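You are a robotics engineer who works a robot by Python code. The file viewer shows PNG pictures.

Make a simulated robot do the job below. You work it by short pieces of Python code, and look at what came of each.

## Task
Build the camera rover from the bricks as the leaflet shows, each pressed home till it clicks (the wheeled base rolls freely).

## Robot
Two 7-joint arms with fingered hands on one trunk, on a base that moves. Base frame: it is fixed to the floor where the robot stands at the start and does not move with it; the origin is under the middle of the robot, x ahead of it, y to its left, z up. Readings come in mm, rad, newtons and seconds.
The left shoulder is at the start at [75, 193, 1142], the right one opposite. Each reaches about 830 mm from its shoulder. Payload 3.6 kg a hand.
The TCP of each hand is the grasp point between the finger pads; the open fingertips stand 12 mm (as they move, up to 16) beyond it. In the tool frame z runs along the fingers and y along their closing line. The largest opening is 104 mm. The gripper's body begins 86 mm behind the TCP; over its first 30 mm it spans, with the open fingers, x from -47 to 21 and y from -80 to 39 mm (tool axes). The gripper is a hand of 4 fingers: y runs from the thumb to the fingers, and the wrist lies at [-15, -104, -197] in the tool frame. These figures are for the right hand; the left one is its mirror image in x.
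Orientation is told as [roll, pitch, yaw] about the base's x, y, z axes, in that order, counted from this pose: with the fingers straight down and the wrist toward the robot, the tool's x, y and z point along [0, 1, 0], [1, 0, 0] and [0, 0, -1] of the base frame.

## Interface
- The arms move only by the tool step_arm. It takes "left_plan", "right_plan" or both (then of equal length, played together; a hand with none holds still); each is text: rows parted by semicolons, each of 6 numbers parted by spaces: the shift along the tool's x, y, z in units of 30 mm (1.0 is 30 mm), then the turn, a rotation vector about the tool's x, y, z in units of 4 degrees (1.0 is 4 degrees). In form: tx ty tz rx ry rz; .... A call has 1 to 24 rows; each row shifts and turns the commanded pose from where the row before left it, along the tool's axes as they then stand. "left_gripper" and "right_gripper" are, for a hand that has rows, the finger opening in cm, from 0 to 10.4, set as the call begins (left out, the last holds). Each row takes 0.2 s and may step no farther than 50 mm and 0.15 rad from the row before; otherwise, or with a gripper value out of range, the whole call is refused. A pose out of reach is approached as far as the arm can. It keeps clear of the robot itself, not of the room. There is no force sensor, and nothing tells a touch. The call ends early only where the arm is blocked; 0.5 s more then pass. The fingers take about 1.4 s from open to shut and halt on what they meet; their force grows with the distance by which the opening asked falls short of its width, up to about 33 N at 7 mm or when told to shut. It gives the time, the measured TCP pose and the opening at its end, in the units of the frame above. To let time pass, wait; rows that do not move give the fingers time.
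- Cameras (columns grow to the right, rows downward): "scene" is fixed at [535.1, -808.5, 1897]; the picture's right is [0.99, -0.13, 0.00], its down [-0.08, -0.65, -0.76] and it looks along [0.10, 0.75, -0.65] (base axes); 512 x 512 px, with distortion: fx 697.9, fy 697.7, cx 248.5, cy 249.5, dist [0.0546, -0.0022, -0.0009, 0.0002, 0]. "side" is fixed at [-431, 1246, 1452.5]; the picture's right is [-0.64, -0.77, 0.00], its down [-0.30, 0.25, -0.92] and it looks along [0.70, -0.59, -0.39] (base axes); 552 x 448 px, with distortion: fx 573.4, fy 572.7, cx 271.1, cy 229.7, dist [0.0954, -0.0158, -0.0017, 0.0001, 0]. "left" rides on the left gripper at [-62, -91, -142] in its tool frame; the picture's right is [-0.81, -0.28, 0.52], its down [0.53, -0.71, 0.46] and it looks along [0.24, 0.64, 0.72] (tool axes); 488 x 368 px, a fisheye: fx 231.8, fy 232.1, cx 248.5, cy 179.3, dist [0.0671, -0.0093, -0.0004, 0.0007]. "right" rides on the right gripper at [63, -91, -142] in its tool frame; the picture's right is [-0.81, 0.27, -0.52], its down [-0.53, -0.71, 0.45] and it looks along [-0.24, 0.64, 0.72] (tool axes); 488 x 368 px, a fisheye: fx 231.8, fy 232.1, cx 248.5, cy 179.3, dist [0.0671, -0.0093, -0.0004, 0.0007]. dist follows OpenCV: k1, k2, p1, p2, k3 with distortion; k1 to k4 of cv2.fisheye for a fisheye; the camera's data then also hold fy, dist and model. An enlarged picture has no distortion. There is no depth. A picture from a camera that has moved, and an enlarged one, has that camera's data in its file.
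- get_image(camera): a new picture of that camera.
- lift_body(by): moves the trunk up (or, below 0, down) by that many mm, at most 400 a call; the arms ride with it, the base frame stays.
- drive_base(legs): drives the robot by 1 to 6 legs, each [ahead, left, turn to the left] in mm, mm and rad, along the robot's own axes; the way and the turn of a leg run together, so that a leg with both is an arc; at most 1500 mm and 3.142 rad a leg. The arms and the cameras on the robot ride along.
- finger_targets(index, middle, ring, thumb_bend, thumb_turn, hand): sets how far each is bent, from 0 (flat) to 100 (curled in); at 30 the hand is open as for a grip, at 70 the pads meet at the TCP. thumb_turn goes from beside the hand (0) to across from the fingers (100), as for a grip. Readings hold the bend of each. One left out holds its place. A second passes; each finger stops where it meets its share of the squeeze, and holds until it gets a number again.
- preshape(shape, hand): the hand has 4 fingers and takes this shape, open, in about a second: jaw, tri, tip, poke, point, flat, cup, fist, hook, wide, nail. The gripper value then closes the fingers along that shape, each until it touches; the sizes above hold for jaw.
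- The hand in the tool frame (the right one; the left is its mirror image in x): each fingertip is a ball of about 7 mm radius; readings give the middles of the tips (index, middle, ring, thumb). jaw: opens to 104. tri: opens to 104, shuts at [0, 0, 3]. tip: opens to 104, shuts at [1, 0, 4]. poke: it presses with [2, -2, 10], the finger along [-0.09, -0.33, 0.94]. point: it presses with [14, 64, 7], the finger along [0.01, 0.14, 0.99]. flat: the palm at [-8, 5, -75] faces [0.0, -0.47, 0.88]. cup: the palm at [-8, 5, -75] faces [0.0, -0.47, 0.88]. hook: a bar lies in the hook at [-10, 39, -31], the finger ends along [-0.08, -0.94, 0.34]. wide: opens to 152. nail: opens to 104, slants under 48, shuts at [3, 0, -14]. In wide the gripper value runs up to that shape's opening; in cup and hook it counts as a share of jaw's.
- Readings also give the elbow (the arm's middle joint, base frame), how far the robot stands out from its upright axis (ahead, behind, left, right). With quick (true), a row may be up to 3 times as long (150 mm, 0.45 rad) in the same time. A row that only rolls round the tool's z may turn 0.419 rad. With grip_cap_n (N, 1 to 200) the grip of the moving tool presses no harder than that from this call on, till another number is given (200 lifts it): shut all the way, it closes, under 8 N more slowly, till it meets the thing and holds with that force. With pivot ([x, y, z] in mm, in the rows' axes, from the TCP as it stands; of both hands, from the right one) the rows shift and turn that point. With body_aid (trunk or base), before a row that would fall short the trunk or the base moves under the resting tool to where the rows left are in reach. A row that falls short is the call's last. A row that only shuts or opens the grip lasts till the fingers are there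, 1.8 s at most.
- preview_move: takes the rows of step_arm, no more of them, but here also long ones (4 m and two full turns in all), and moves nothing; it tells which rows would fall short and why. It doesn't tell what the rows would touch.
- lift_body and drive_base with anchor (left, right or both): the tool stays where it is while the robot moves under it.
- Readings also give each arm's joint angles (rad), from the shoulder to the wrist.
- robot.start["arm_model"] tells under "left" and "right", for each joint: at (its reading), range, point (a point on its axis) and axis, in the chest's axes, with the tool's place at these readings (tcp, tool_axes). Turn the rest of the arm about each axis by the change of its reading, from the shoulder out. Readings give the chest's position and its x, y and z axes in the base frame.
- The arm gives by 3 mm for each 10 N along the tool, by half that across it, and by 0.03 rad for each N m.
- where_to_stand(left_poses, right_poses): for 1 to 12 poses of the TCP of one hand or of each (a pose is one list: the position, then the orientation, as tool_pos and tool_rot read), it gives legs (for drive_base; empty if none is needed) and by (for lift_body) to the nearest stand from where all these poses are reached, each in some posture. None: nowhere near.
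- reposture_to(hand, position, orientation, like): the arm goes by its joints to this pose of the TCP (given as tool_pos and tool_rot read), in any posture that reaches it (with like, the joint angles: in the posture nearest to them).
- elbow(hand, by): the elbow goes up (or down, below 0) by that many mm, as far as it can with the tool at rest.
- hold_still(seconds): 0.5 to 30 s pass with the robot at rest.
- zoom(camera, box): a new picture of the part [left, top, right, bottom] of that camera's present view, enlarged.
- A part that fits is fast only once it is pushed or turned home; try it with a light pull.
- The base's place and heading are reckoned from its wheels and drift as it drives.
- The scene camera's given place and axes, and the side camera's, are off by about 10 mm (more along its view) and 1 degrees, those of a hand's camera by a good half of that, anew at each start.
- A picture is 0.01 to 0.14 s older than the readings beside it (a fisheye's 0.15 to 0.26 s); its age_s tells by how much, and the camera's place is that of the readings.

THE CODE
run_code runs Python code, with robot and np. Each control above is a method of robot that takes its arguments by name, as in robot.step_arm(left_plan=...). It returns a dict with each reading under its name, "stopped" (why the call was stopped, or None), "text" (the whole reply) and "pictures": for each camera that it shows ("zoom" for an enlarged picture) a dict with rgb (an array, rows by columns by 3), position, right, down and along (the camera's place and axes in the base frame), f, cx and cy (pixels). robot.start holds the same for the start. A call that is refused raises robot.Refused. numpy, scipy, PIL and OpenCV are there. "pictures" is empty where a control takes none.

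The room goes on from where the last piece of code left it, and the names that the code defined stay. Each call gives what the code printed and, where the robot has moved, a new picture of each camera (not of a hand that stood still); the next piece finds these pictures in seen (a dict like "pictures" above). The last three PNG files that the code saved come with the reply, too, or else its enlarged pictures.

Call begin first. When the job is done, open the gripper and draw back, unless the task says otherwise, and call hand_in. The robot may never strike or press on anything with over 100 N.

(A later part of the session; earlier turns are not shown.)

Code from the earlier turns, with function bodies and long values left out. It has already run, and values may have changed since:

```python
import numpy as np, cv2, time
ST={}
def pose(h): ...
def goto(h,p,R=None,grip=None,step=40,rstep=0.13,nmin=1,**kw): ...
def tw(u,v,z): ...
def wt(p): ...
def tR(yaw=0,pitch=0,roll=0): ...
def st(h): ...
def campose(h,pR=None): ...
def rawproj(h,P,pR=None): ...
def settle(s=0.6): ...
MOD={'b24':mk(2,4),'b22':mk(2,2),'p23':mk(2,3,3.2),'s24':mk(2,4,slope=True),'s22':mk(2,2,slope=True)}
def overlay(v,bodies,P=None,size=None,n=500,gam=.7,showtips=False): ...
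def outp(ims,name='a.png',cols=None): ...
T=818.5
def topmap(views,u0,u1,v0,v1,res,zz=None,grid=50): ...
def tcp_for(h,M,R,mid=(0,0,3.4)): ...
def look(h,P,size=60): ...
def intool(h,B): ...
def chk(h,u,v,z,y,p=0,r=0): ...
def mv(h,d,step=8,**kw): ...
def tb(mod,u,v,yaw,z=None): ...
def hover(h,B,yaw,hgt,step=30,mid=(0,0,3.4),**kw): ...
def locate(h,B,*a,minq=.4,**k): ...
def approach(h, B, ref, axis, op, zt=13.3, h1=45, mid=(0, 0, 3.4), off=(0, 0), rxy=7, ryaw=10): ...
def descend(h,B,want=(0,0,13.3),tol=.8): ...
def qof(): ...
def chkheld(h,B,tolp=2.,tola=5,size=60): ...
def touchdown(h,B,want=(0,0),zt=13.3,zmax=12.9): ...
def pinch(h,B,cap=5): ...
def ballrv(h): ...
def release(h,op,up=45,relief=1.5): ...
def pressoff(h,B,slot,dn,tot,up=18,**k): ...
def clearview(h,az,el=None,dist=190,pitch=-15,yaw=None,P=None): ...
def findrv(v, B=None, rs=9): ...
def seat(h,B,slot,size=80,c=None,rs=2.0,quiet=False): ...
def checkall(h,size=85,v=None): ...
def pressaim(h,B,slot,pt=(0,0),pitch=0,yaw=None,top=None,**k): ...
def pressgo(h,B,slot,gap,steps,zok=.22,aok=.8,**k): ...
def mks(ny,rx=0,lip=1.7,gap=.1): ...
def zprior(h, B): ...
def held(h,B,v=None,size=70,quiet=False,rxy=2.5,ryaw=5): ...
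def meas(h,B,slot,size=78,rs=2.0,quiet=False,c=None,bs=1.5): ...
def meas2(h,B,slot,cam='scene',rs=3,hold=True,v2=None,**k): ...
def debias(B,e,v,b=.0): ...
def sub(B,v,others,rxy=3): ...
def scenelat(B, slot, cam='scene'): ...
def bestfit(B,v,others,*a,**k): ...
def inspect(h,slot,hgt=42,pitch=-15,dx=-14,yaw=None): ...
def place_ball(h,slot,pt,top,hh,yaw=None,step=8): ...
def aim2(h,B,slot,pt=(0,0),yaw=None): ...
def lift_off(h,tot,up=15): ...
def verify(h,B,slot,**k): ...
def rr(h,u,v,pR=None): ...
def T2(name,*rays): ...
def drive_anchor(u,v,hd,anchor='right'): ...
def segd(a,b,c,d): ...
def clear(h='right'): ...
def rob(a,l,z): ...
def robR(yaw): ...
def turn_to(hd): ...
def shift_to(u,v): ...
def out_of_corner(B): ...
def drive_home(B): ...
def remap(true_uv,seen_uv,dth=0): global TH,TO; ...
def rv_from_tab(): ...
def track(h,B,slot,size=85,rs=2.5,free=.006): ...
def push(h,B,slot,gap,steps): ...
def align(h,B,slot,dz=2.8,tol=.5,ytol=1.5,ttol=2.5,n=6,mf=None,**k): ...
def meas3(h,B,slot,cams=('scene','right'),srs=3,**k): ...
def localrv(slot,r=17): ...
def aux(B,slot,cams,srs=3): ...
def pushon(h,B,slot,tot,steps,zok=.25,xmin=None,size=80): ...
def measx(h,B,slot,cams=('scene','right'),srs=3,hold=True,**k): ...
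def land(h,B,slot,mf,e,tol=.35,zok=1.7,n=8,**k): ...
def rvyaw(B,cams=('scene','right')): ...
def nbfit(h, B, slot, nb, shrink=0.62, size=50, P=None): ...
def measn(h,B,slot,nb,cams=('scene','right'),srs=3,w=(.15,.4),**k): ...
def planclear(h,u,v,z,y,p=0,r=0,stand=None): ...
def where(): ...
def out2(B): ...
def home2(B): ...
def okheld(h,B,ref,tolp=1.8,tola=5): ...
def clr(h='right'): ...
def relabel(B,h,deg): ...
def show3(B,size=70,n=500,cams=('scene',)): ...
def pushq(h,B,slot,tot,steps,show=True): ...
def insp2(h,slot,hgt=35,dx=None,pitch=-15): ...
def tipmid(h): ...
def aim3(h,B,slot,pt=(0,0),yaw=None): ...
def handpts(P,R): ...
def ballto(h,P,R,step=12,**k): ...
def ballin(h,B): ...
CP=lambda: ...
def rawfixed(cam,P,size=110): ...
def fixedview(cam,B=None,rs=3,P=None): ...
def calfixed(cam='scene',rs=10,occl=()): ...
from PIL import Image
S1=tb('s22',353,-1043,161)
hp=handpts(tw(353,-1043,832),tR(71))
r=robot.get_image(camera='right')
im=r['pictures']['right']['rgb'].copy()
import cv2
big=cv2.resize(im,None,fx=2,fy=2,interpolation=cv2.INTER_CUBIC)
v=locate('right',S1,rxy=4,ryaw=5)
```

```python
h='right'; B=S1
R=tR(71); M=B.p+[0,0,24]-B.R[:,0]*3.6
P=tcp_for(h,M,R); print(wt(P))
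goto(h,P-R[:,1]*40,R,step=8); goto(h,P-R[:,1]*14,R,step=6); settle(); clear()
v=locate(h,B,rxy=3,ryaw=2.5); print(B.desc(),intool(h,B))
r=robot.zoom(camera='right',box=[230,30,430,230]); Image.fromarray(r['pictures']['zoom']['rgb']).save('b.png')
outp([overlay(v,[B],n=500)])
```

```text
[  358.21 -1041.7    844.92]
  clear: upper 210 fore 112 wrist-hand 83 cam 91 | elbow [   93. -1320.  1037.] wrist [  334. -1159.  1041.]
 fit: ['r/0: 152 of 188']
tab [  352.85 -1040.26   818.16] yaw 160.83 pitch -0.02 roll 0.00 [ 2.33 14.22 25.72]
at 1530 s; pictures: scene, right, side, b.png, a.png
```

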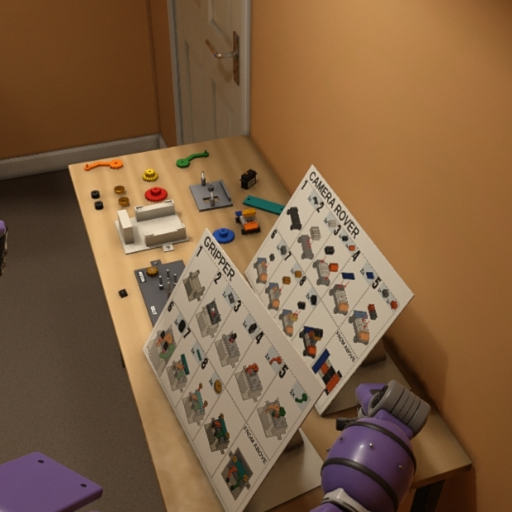

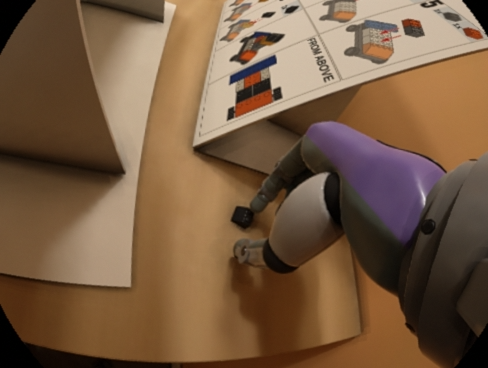

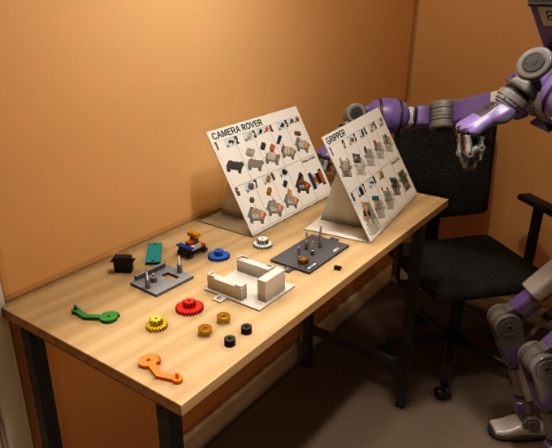

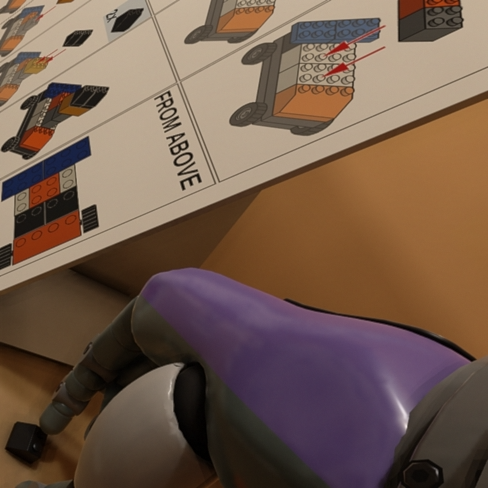

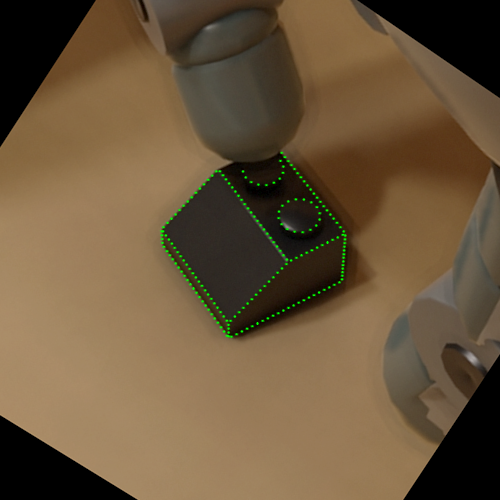

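```python
R=tR(70.8); M=B.p+[0,0,22]-B.R[:,0]*3.6
goto(h,tcp_for(h,M,R),R,step=5); settle(); v=locate(h,B,rxy=3,ryaw=2.5); print(B.desc(),intool(h,B))
r=robot.zoom(camera='right',box=[230,30,430,230]); Image.fromarray(r['pictures']['zoom']['rgb']).save('b.png')
v=touchdown(h,B,(3.6,0),zt=14.3,zmax=13.5); print(B.desc(),ST['right_fingertips'])
outp([overlay(v,[B],n=500,showtips=True)])
```

```text
fit: ['r/0: 155 of 188']
tab [  353.8  -1040.38   817.12] yaw 160.81 pitch -0.02 roll 0.01 [ 3.54  0.64 26.3 ]
 intool [ 3.46 -0.65 15.59]
 intool [ 3.53 -0.71 14.52]
 down [ 3.95 -0.12 13.95]
 down [ 4.02 -0.29 13.7 ]
 down [ 4.01 -0.41 13.9 ]
tab [  352.76 -1041.28   817.82] yaw 160.64 pitch -0.03 roll 0.01 [[0.5, 21.2, 4.8], [-9.7, -4.4, -47.5], [-25.1, -6.8, -54.9], [0.3, -21.8, 3.1]]
at 1537 s; pictures: scene, right, side, b.png, a.png
```

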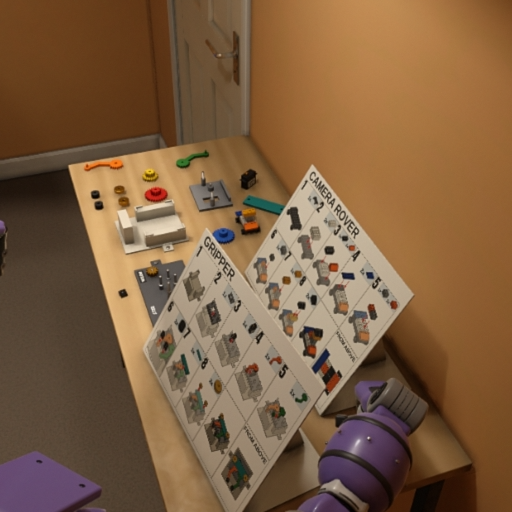

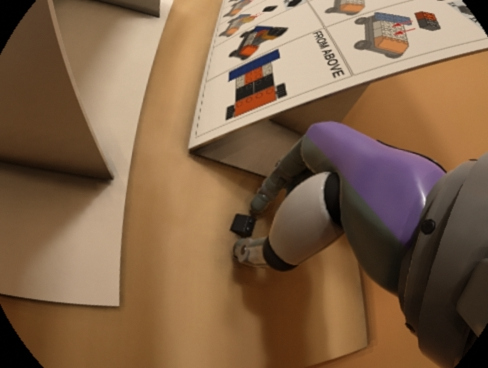

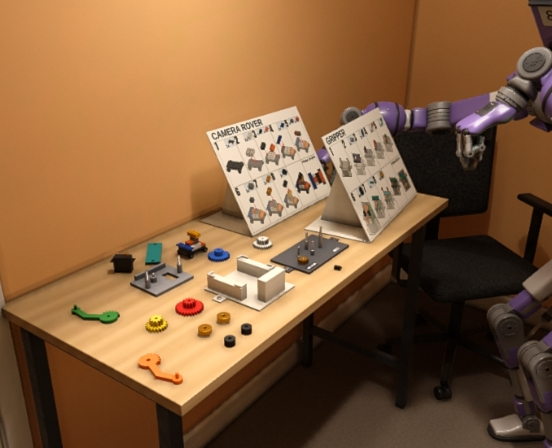

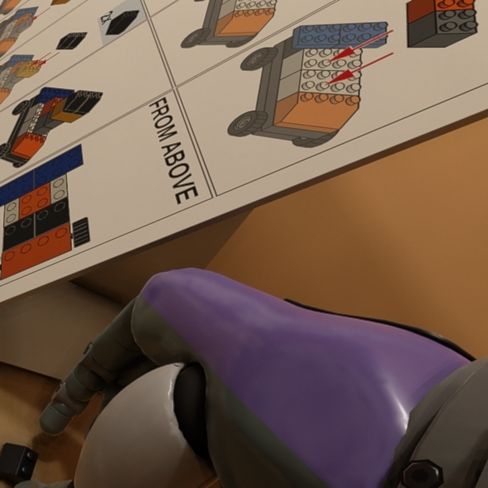

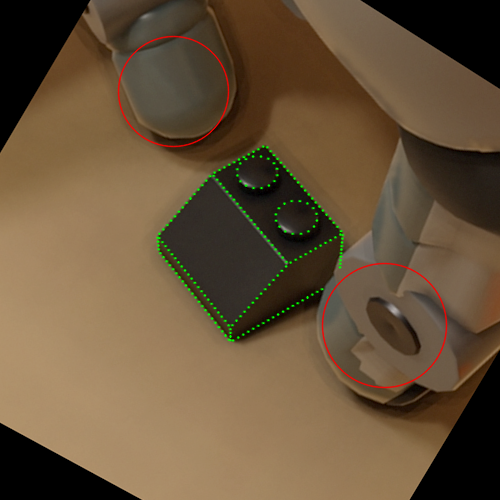

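```python
v=pinch(h,B); print(ST['right_fingertips']); outp([overlay(v,[B],n=500)])
```

```text
opening 10.9 tips [0.9, 11.4, 3.0] [0.3, -14.2, 2.9]
 held tab [  353.41 -1038.91   816.61] yaw 162.20 pitch -0.59 roll 0.24 [ 4.24  0.18 13.81] lat 0.6 10.9 q 0.84
 held tab [  352.55 -1041.65   819.6 ] yaw 162.06 pitch -1.07 roll 1.93 [ 4.46 -0.32 13.53] lat 0.3 10.3 q 0.88
[[0.9, 11.4, 3.0], [-8.1, -2.2, -56.6], [-25.1, -4.5, -63.5], [0.3, -14.2, 2.9]]
at 1540 s; pictures: scene, right, side, a.png
```

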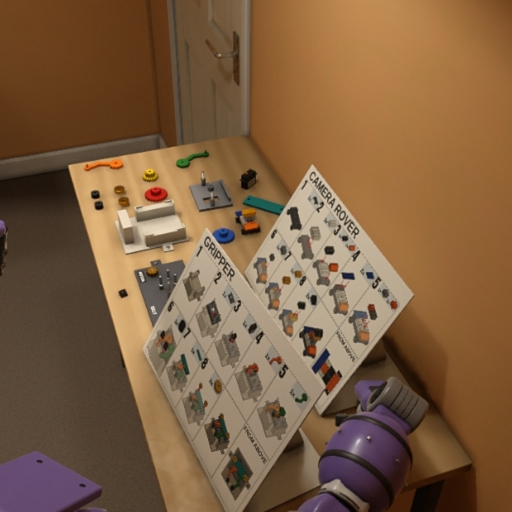

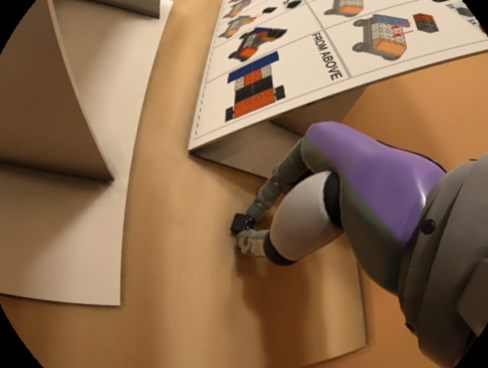

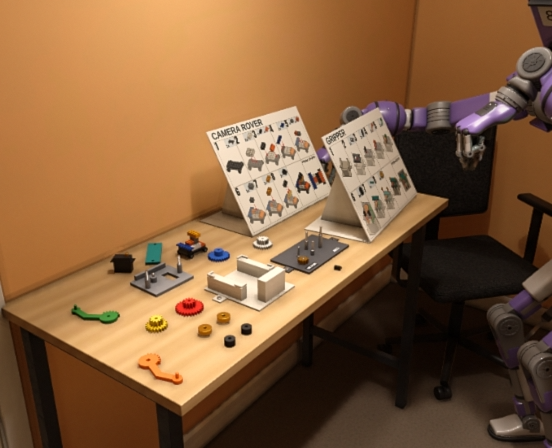

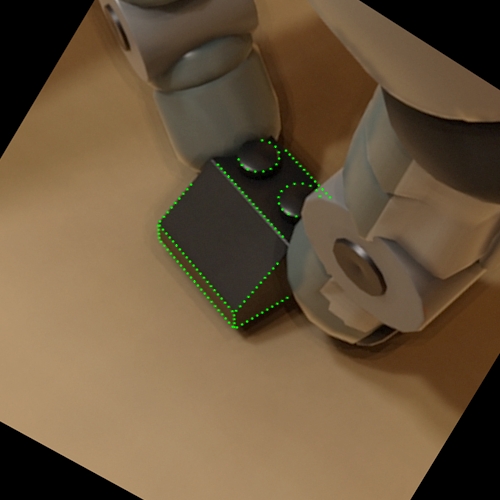

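```python
mv(h,(0,-4,6),step=3); chkheld(h,B)
goto(h,tw(358,-1080,852),tR(71),step=8); settle(.5); chkheld(h,B); clear()
outp([overlay(LV,[B],n=500)])
```

```text
held tab [  353.08 -1044.35   826.67] yaw 162.21 pitch -0.41 roll 1.40 [ 4.26  0.04 13.96] lat 0.1 10.3 q 0.89
 held tab [  351.64 -1078.11   834.81] yaw 162.66 pitch 0.02 roll 1.32 [ 4.04  0.31 14.36] lat 0.1 10.3 q 0.88
  clear: upper 229 fore 132 wrist-hand 108 cam 95 | elbow [   93. -1339.  1044.] wrist [  338. -1185.  1048.]
at 1543 s; pictures: scene, right, side, a.png
```

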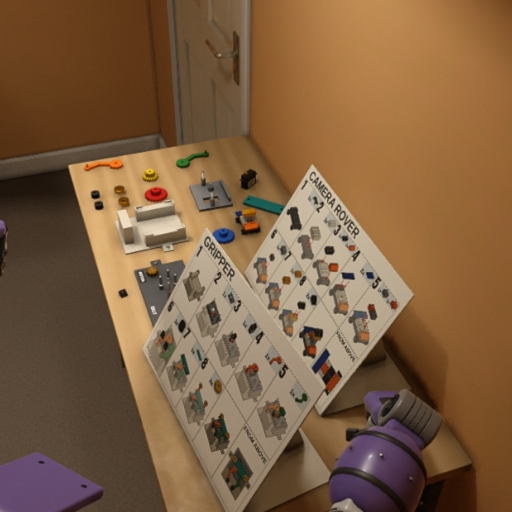

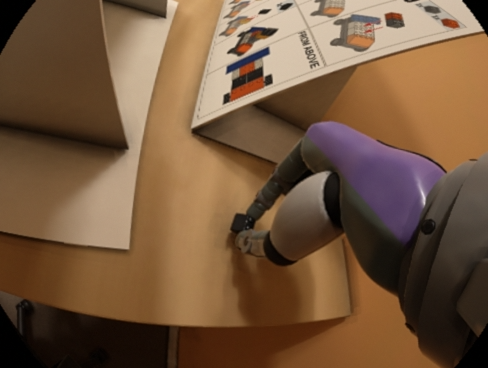

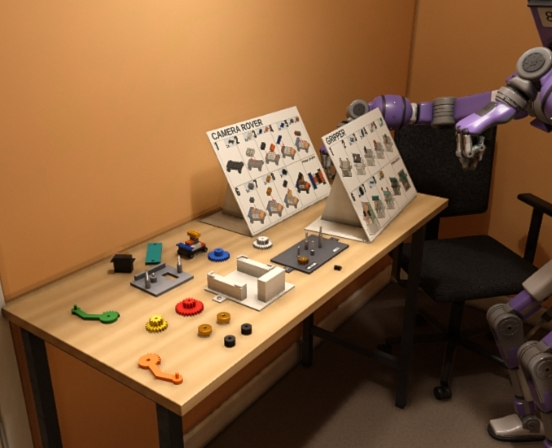

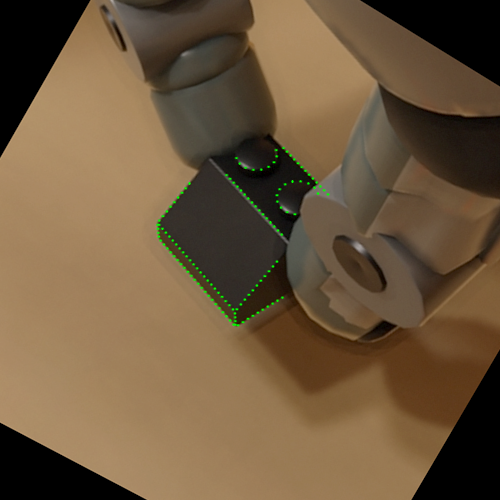

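```python
B.zin=13.8
goto('right',tw(375,-1110,865),tR(72),step=12); goto('right',tw(375,-1135,920),tR(78),step=18); clear(); settle(.5); chkheld('right',B)
goto('right',tw(340,-1200,1060),tR(78),step=20); clear(); goto('right',tw(300,-1200,1170),tR(74),step=20); clear(); st('right')
goto('right',rob(450,-260,1170),robR(15),step=20); settle(); chkheld('right',B); clear(); st('right')
outp([overlay(LV,[B],n=400)])
```

```text
clear: upper 235 fore 171 wrist-hand 155 cam 122 | elbow [  102. -1341.  1076.] wrist [  369. -1240.  1118.]
 held tab [  368.47 -1131.3    906.69] yaw 169.30 pitch 0.09 roll 1.48 [ 4.18  0.01 13.81] lat 0.2 10.3 q 0.89
  clear: upper 292 fore 250 wrist-hand 161 cam 201 | elbow [   89. -1387.  1128.] wrist [  334. -1306.  1257.]
  clear: upper 291 fore 279 wrist-hand 150 cam 273 | elbow [   92. -1378.  1162.] wrist [  284. -1307.  1367.]
right tab [  299.61 -1202.12  1169.3 ] ypr [73.73 -0.11  0.29] open 10.3 elb [   94.69 -1377.72  1165.1 ] q [2.08, 1.175, -0.606, 1.168, 1.543, -1.894, -0.532]
 held tab [  129.51 -1061.81  1154.08] yaw 147.77 pitch 0.15 roll 1.11 [ 4.09  0.04 13.81] lat 0.3 10.3 q 0.89
  clear: upper 270 fore 247 wrist-hand 103 cam 286 | elbow [  100. -1359.  1156.] wrist [   87. -1160.  1365.]
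right tab [  134.55 -1065.17  1168.9 ] ypr [56.31 -0.23 -0.11] open 10.3 elb [   98.94 -1359.67  1153.6 ] q [2.044, 1.119, -0.663, 2.004, 1.538, -1.822, 0.55]
at 1553 s; pictures: scene, right, side, a.png
```

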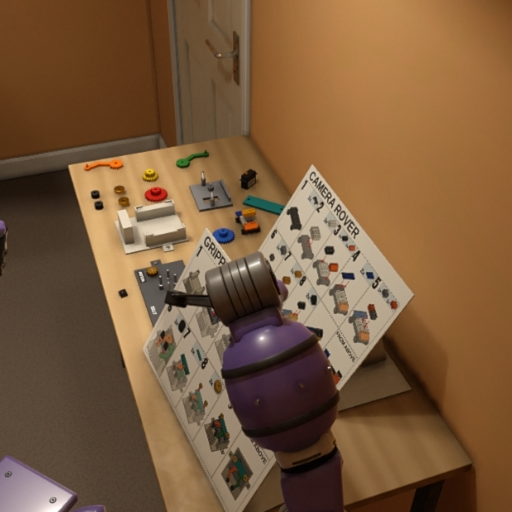

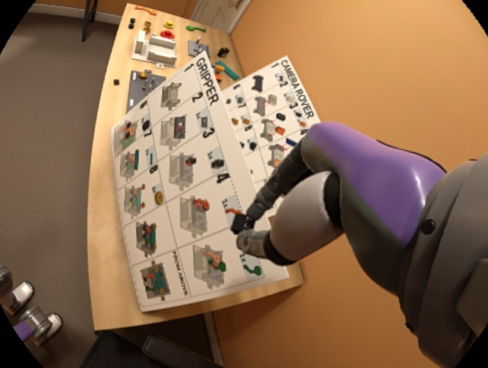

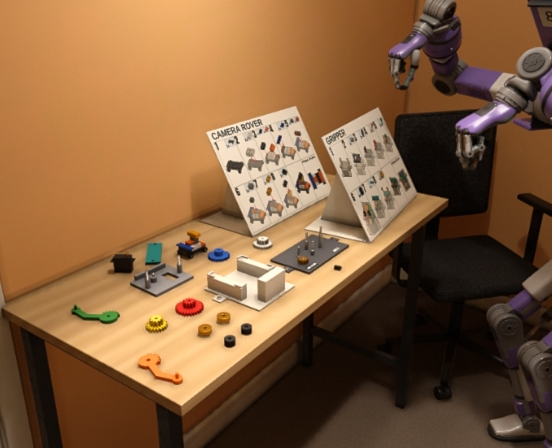

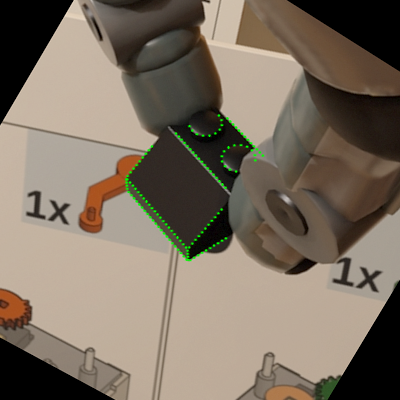

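```python
shift_to(-440,-1030); print(ST['last']['stopped']); shift_to(-450,-650); print(ST['last']['stopped']); settle(); chkheld('right',S1); turn_to(0); where(); settle(); chkheld('right',S1); st('right'); st('left')
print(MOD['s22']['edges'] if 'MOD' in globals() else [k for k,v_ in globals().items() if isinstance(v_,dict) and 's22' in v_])
```

```text
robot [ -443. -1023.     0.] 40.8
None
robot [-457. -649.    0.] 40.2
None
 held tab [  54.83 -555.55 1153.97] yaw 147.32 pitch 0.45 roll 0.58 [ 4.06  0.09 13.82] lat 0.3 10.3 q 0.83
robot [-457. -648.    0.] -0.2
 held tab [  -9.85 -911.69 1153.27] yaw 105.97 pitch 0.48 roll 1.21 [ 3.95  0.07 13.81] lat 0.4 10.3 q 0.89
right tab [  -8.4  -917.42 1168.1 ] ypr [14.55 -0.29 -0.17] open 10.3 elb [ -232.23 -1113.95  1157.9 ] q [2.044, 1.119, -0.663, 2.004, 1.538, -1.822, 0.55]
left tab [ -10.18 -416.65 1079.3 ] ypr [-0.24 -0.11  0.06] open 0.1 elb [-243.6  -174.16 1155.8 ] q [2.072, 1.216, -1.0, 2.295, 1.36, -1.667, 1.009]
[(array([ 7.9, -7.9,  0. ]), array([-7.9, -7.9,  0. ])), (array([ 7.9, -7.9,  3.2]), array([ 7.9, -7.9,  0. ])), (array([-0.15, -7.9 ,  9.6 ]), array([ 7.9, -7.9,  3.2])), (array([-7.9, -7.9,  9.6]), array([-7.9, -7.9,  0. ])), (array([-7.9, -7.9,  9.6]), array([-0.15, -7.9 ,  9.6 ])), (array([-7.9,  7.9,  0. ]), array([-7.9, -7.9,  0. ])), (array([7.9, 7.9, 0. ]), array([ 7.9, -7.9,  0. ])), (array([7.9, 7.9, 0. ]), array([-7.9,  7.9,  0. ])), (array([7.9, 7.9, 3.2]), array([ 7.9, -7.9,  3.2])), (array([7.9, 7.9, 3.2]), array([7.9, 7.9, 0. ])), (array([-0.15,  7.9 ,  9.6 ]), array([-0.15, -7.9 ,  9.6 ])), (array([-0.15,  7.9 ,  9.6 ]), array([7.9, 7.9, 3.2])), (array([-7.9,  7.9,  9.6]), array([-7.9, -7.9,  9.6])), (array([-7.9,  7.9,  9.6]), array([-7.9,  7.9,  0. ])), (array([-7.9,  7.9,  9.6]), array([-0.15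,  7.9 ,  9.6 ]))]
at 1562 s; pictures: scene, right, left, side, 3141_zoom.png, 3144_zoom.png
```

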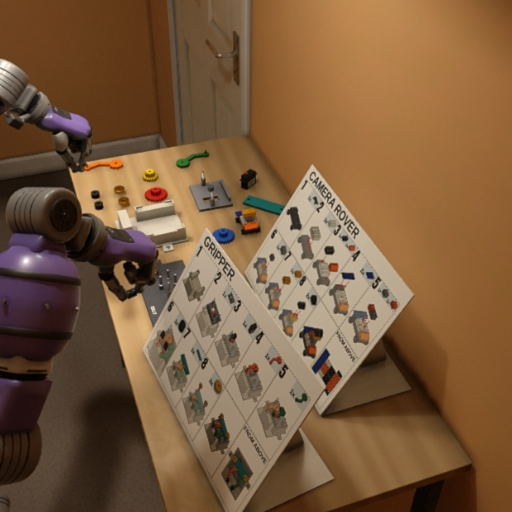

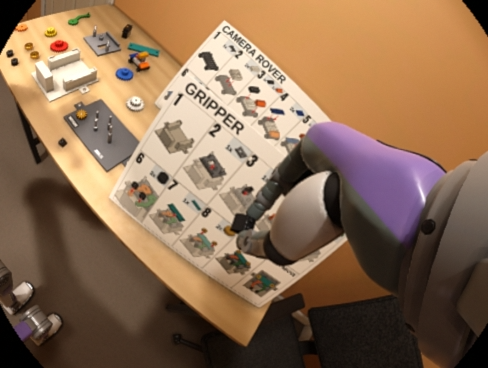

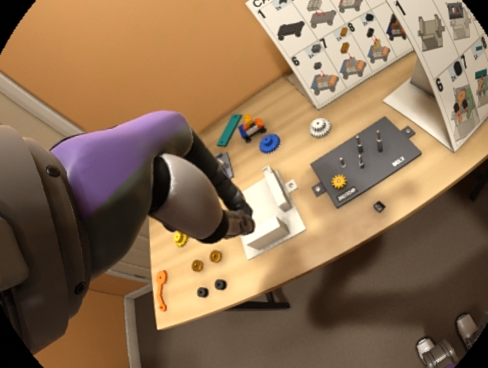

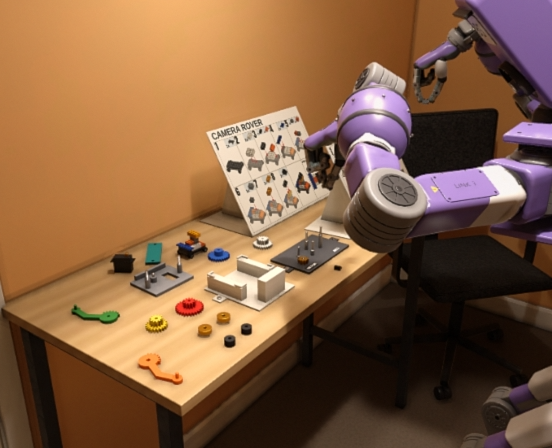

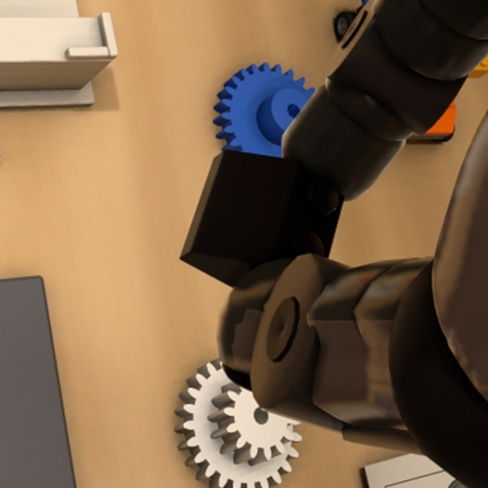

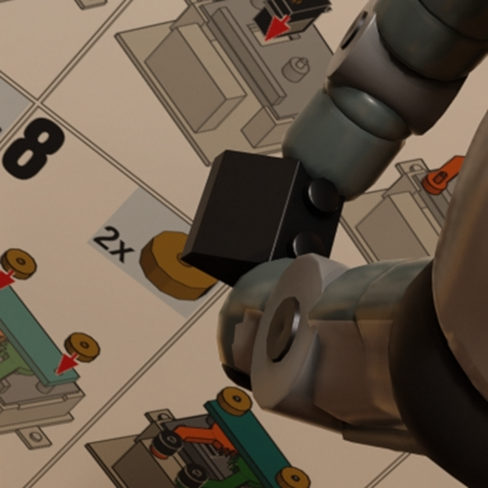

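```python
chk('left',35,-548,832,14); chk('left',20,-500,950,14)
goto('left',tw(20,-490,960),tR(12),step=25,grip=28); settle(); st('left')
vs=[look('left',tw(80,-560,T),300)]
m=topmap(vs,-40,260,-720,-400,0.4)
print(type(m))
```

```text
left (35, -548, 832, 14, 0, 0) err 0.0 q [ 1.63  0.7  -1.44  2.13  0.54 -1.65  1.61] marg 0.36 elb [-143. -279. 1029.] | every row is in reach
left (20, -500, 950, 14, 0, 0) err 0.0 q [ 1.85  0.88 -1.27  2.31  0.87 -1.77  1.53] marg 0.20 elb [-159. -235. 1096.] | every row is in reach
left tab [  17.6  -490.66  961.1 ] ypr [11.74 -0.11 -0.11] open 26.7 elb [-170.87 -228.43 1102.  ] q [1.861, 0.932, -1.248, 2.323, 0.902, -1.728, 1.464]
<class 'numpy.ndarray'>
at 1564 s; pictures: scene, left, side, 3150_zoom.png
```

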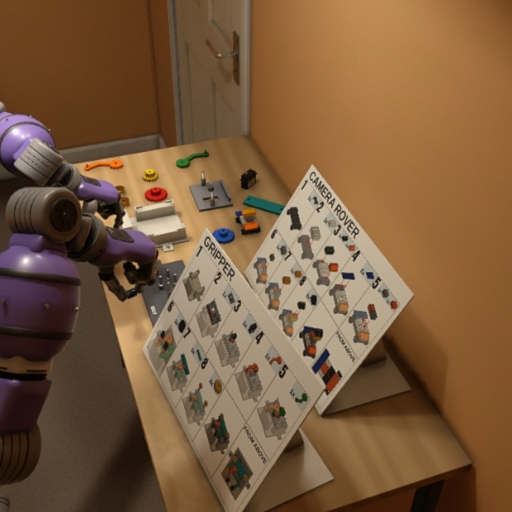

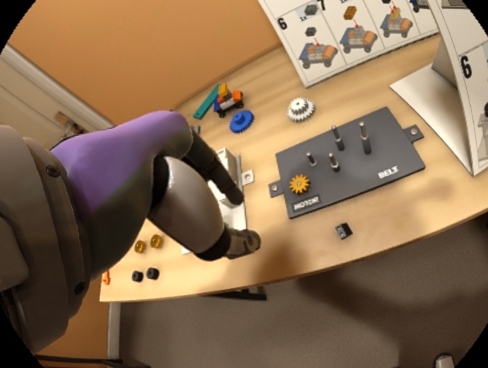

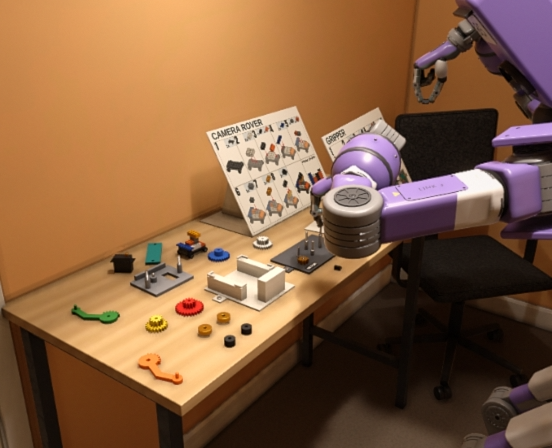

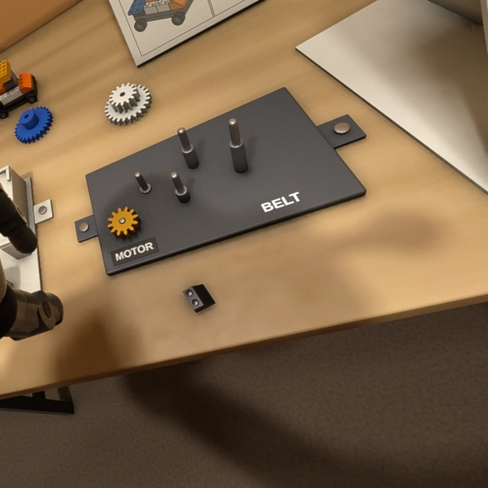

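```python
Image.fromarray(m).save('a.png'); print(m.shape)
```

```text
(750, 800, 3)
at 1564 s; pictures: a.png
```

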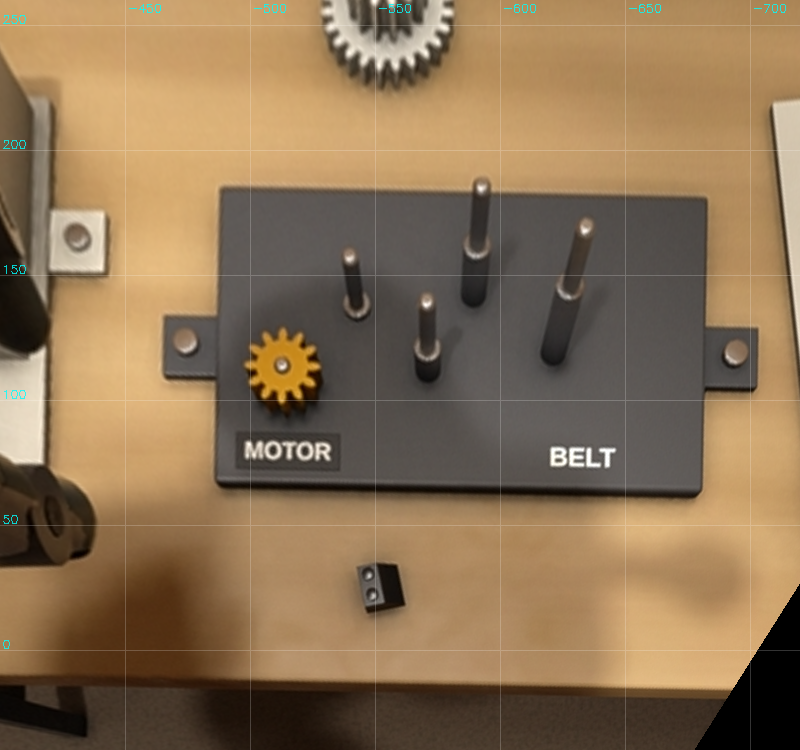

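```python
S2=tb('s22',22,-552,-78); h='left'; B=S2
v=locate(h,B,rxy=6,ryaw=8); print(B.desc())
v=approach(h,B,12,'y',28,mid=(3.6,0,3.4)); st('left'); outp([overlay(v,[B],n=500,showtips=True)])
```

```text
fit: ['l/0: 168 of 187']
tab [  24.01 -552.84  817.76] yaw -78.64 pitch 0.02 roll -0.01
 fit: ['l/0: 94 of 138']
tab [  22.5  -554.91  822.31] yaw -78.18 pitch -0.03 roll -0.00
 fit: ['l/0: 95 of 143']
tab [  22.21 -554.37  822.66] yaw -78.54 pitch -0.01 roll 0.01 [ 4.56 -0.75 26.66]
left tab [  23.82 -557.12  850.3 ] ypr [11.8  -0.29  0.34] open 26.7 elb [-136.51 -281.33 1038.4 ] q [1.677, 0.695, -1.447, 2.187, 0.571, -1.686, 1.616]
at 1567 s; pictures: scene, left, side, a.png
```

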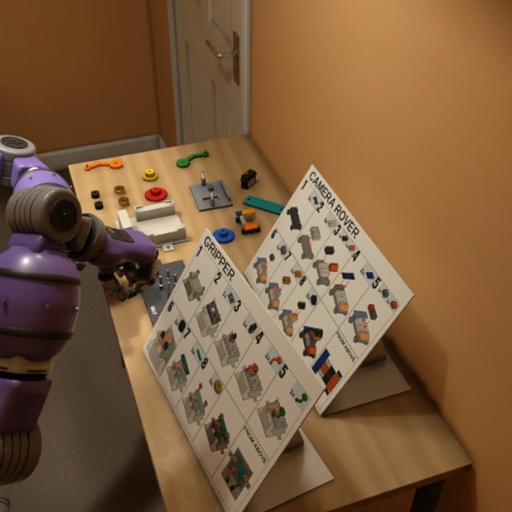

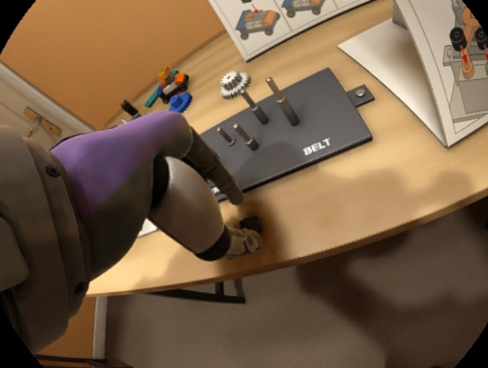

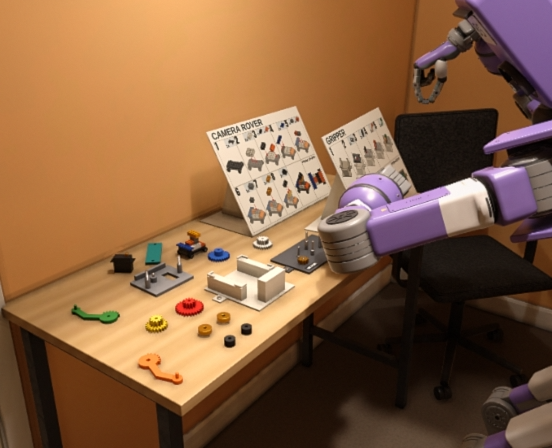

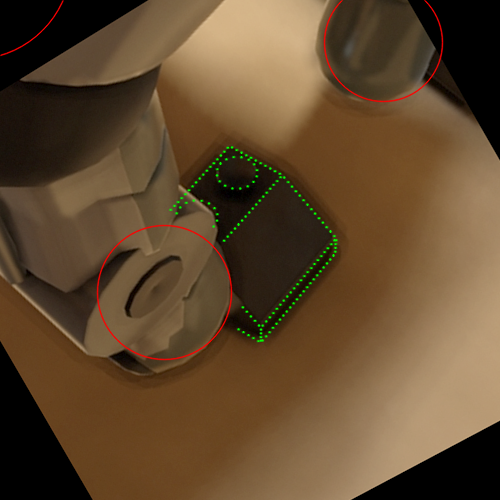

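```python
hover(h,B,11.5,19,step=8,mid=(-3.6,0,3.4)); v=locate(h,B,rxy=3,ryaw=2.5); print(B.desc(),intool(h,B)); st('left'); outp([overlay(v,[B],n=600,showtips=True,gam=.5)])
```

```text
fit: ['l/0: 117 of 184']
tab [  22.55 -553.31  822.05] yaw -78.38 pitch -0.03 roll -0.00 [-2.91  0.43 23.16]
left tab [  21.53 -548.75  846.2 ] ypr [11.28 -0.17 -0.17] open 26.7 elb [-145.2  -269.38 1040.8 ] q [1.665, 0.73, -1.447, 2.203, 0.567, -1.656, 1.606]
at 1569 s; pictures: scene, left, side, a.png
```

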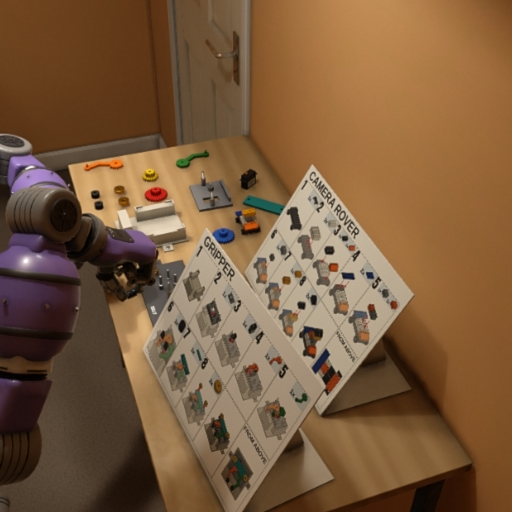

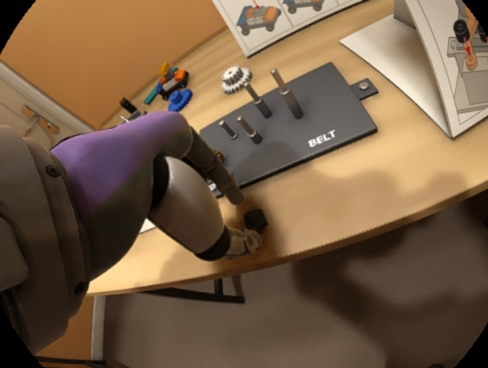

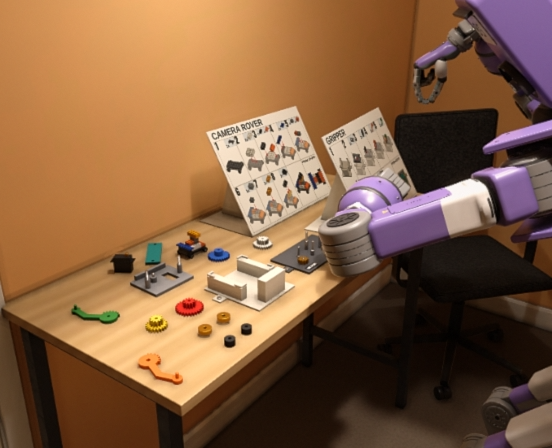

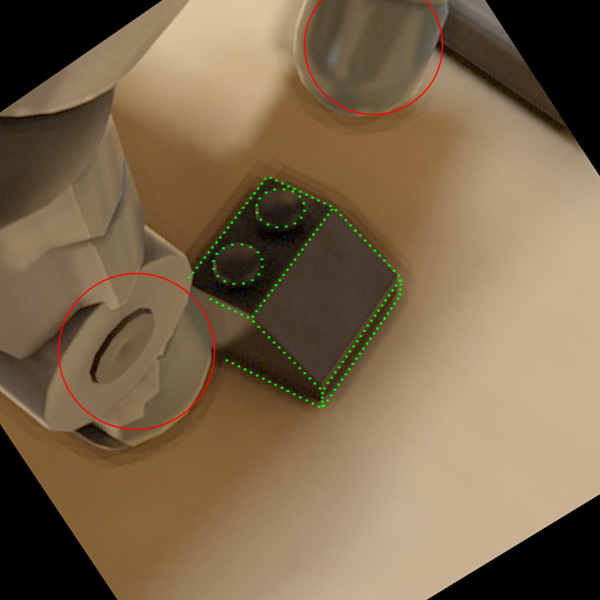

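```python
def ontable(h,B,z=None):
    z=T if z is None else z
    cam=campose(h)[0]; d=B.p-cam; B.p=B.p+d*(z-B.p[2])/d[2]; B.sig=np.array([20,20,.001,.002,.002,.3])
ontable(h,B,819.); v=locate(h,B,rxy=2,ryaw=2.5); print(B.desc(),intool(h,B))
v=descend(h,B,(-3.6,0,16.5)); print(B.desc(),intool(h,B),ST['left_fingertips']); st('left')
ims=[overlay(v,[B],n=450,showtips=True,gam=.5)]
for i in range(3):
    mv(h,(0,0,-1.4)); v=locate(h,B,rxy=2.5,ryaw=0,quiet=True,minq=.3); print(B.desc(),intool(h,B),wt(pose(h)[0]),ST['left_fingertips'][0],ST['left_fingertips'][3]); ims.append(overlay(v,[B],n=450,showtips=True,gam=.5))
outp(ims,cols=2)
```

```text
fit: ['l/0: 110 of 185']
tab [  22.73 -553.17  821.75] yaw -77.97 pitch -0.03 roll -0.03 [-2.8   0.63 23.46]
 intool [-2.33  2.55 21.75]
 intool [-3.31 -0.3  16.93]
tab [  25.23 -552.75  818.78] yaw -78.42 pitch -0.02 roll 0.01 [-3.31 -0.3  16.93] [[0.3, 21.2, 3.6], [8.3, -4.7, -47.5], [24.8, -6.9, -54.7], [0.1, -21.5, 3.3]]
left tab [  24.85 -547.66  836.7 ] ypr [11.28 -0.23 -0.17] open 26.7 elb [-148.   -273.48 1035.5 ] q [1.644, 0.737, -1.456, 2.182, 0.543, -1.627, 1.599]
tab [  25.07 -550.91  817.5 ] yaw -78.37 pitch -0.01 roll 0.01 [-3.31 -0.01 15.01] [  24.43 -545.87  833.5 ] [0.3, 21.2, 3.6] [0.1, -21.5, 3.3]
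tab [  25.51 -552.29  818.14] yaw -78.38 pitch -0.03 roll 0.01 [-3.29 -0.04 13.88] [  24.92 -547.27  833.  ] [0.3, 21.2, 3.6] [0.1, -21.5, 3.3]
tab [  24.24 -551.73  818.06] yaw -78.45 pitch -0.02 roll 0.01 [-3.35 -0.33 13.06] [  23.91 -546.6   832.1 ] [0.3, 21.2, 3.6] [0.1, -21.5, 3.3]
at 1574 s; pictures: scene, left, side, a.png
```

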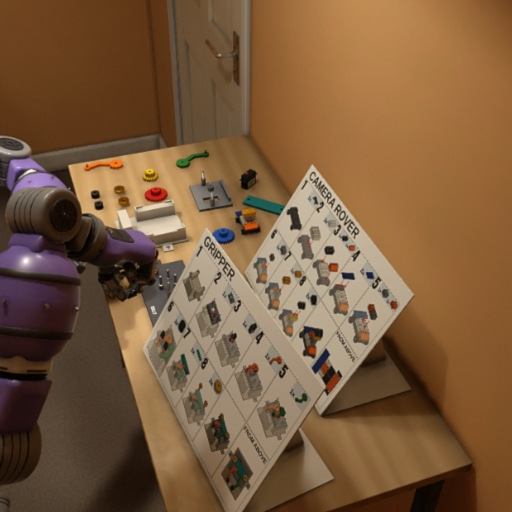

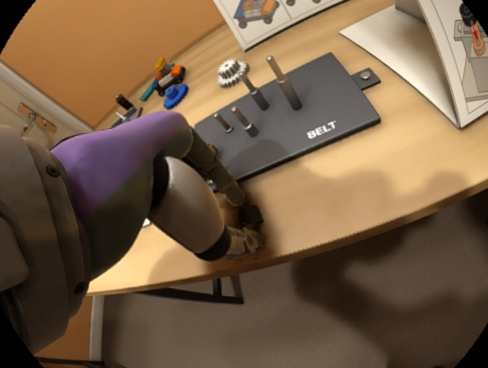

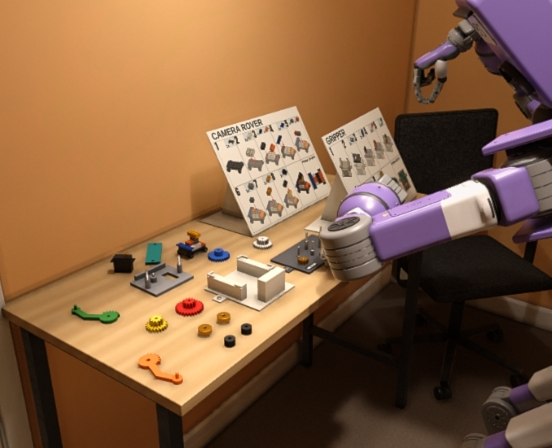

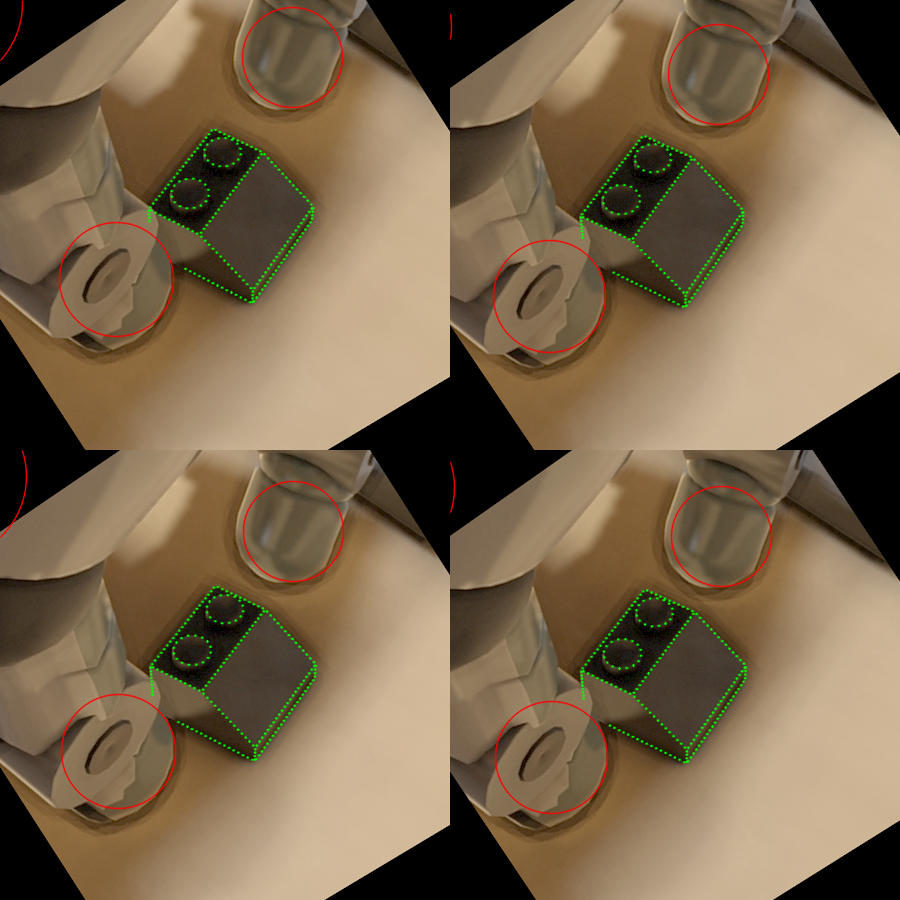

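```python
mv(h,(0,0,-.8)); v=locate(h,B,rxy=2.5,ryaw=0,quiet=True,minq=.3); print(intool(h,B))
v=pinch(h,B); print(ST['left_fingertips']); mv(h,(0,0,10),step=3); chkheld(h,B); outp([overlay(LV,[B],n=500,gam=.5)])
```

```text
[-3.05 -0.27 13.36]
 opening 10.3 tips [0.1, 13.4, 3.3] [-0.6, -13.8, 3.2]
 held tab [  27.68 -552.08  816.99] yaw -82.05 pitch -0.73 roll 2.84 [-3.26  0.83 14.03] lat 0.8 10.3 q 0.64
 held tab [  27.41 -552.86  822.12] yaw -82.11 pitch -0.44 roll 0.02 [-3.86  0.78 13.29] lat 0.5 9.7 q 0.74
[[-1.5, 13.0, 4.3], [8.6, -2.5, -57.5], [24.5, -4.9, -64.1], [-0.6, -13.8, 3.2]]
 held tab [  29.71 -552.42  830.98] yaw -79.16 pitch 0.51 roll 0.00 [-4.13  1.97 13.91] lat 0.9 7.7 q 0.78
at 1580 s; pictures: scene, left, side, a.png
```

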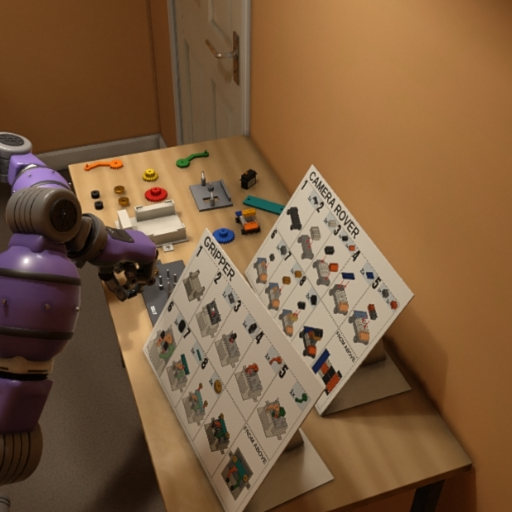

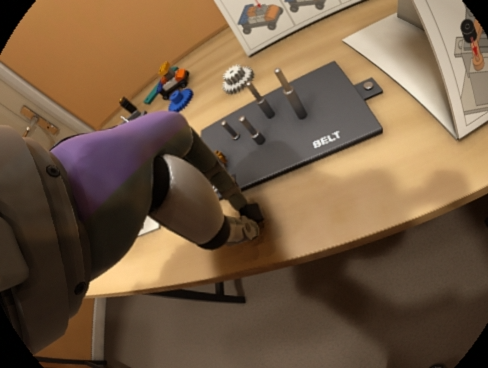

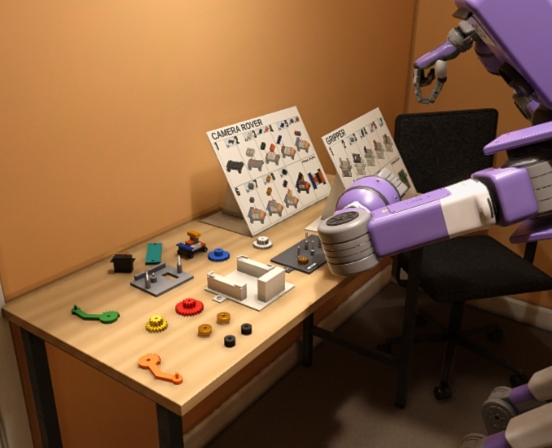

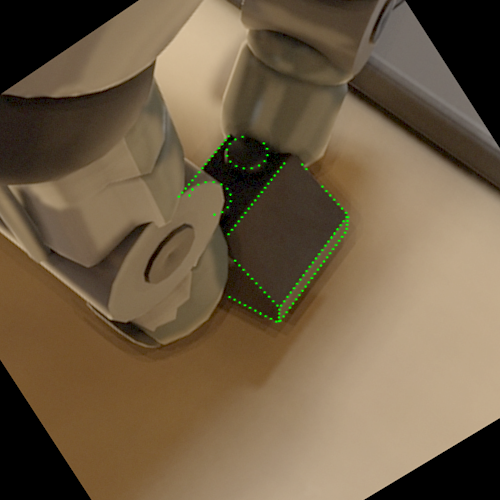

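```python
B.zin=13.6; B.ref=intool(h,B)
for i in range(2): settle(1); chkheld(h,B); print(ST['left_fingertips'][0],ST['left_fingertips'][3])
goto(h,tw(35,-520,900),tR(8),step=12); settle(.5); chkheld(h,B)
goto(h,tw(45,-430,985),tR(0),step=18); settle(.5); chkheld(h,B); st('left')
for a in [(248,-350,833,90),(248,-350,833,100),(248,-350,900,90)]:
    for s in [(-225,-205,0),(-200,-260,0),(-190,-299,0),(-240,-240,0)]: planclear('right',*a,stand=s)
outp([overlay(LV,[B],n=400,gam=.5)])
```

```text
held tab [  29.45 -552.6   831.18] yaw -78.99 pitch 0.56 roll -0.36 [-4.25  1.67 13.61] lat 0.1 7.7 q 0.77
[-1.9, 14.1, 4.4] [-0.7, -12.9, 2.9]
 held tab [  29.41 -552.68  831.18] yaw -79.02 pitch -0.04 roll -0.39 [-4.33  1.62 13.61] lat 0.2 7.7 q 0.77
[-1.9, 14.1, 4.4] [-0.7, -12.9, 2.9]
 held tab [  35.81 -523.73  884.9 ] yaw -83.52 pitch 0.19 roll -2.11 [-3.88  1.56 13.61] lat 0.4 9.5 q 0.82
 held tab [  45.04 -436.13  970.31] yaw -91.51 pitch -0.40 roll -2.22 [-3.9  1.5 13.6] lat 0.5 9.5 q 0.85
left tab [  43.89 -430.5   984.9 ] ypr [ 0.05 -0.17 -0.11] open 9.5 elb [-222.08 -183.84 1122.8 ] q [1.885, 1.15, -1.182, 2.217, 1.061, -1.449, 1.042]
(248, -350, 833, 90, 0, 0) (-225, -205, 0) err 0.0 q4 1.75 marg 0.76 upper 127 fore 124 hand 166 cam 211 elb [  51. -638. 1102.] wr [ 263. -454. 1030.]
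(248, -350, 833, 90, 0, 0) (-200, -260, 0) err 0.0 q4 1.88 marg 0.63 upper 71 fore 70 hand 166 cam 211 elb [  95. -677. 1109.] wr [ 263. -454. 1030.]
(248, -350, 833, 90, 0, 0) (-190, -299, 0) err 0.0 q4 1.91 marg 0.60 upper 39 fore 39 hand 166 cam 211 elb [ 123. -696. 1107.] wr [ 263. -454. 1030.]
(248, -350, 833, 90, 0, 0) (-240, -240, 0) err 0.0 q4 1.70 marg 0.81 upper 112 fore 110 hand 166 cam 211 elb [  59. -650. 1094.] wr [ 263. -454. 1030.]
(248, -350, 833, 100, 0, 0) (-225, -205, 0) err 0.0 q4 1.67 marg 0.82 upper 125 fore 124 hand 157 cam 193 elb [  62. -627. 1099.] wr [ 281. -450. 1030.]
(248, -350, 833, 100, 0, 0) (-200, -260, 0) err 0.0 q4 1.80 marg 0.71 upper 69 fore 69 hand 157 cam 193 elb [ 104. -667. 1106.] wr [ 281. -450. 1030.]
(248, -350, 833, 100, 0, 0) (-190, -299, 0) err 0.0 q4 1.84 marg 0.68 upper 38 fore 38 hand 157 cam 193 elb [ 130. -686. 1104.] wr [ 281. -450. 1030.]
(248, -350, 833, 100, 0, 0) (-240, -240, 0) err 0.0 q4 1.61 marg 0.86 upper 111 fore 111 hand 157 cam 193 elb [  69. -638. 1091.] wr [ 281. -450. 1030.]
(248, -350, 900, 90, 0, 0) (-225, -205, 0) err 0.0 q4 1.81 marg 0.70 upper 130 fore 126 hand 190 cam 236 elb [  45. -644. 1119.] wr [ 263. -454. 1097.]
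(248, -350, 900, 90, 0, 0) (-200, -260, 0) err 0.0 q4 1.94 marg 0.57 upper 80 fore 79 hand 190 cam 236 elb [  89. -684. 1129.] wr [ 263. -454. 1097.]
(248, -350, 900, 90, 0, 0) (-190, -299, 0) err 0.0 q4 1.97 marg 0.54 upper 54 fore 53 hand 190 cam 236 elb [ 119. -703. 1129.] wr [ 263. -454. 1097.]
(248, -350, 900, 90, 0, 0) (-240, -240, 0) err 0.0 q4 1.76 marg 0.76 upper 114 fore 111 hand 190 cam 236 elb [  56. -656. 1114.] wr [ 263. -454. 1097.]
at 1586 s; pictures: scene, left, side, a.png
```

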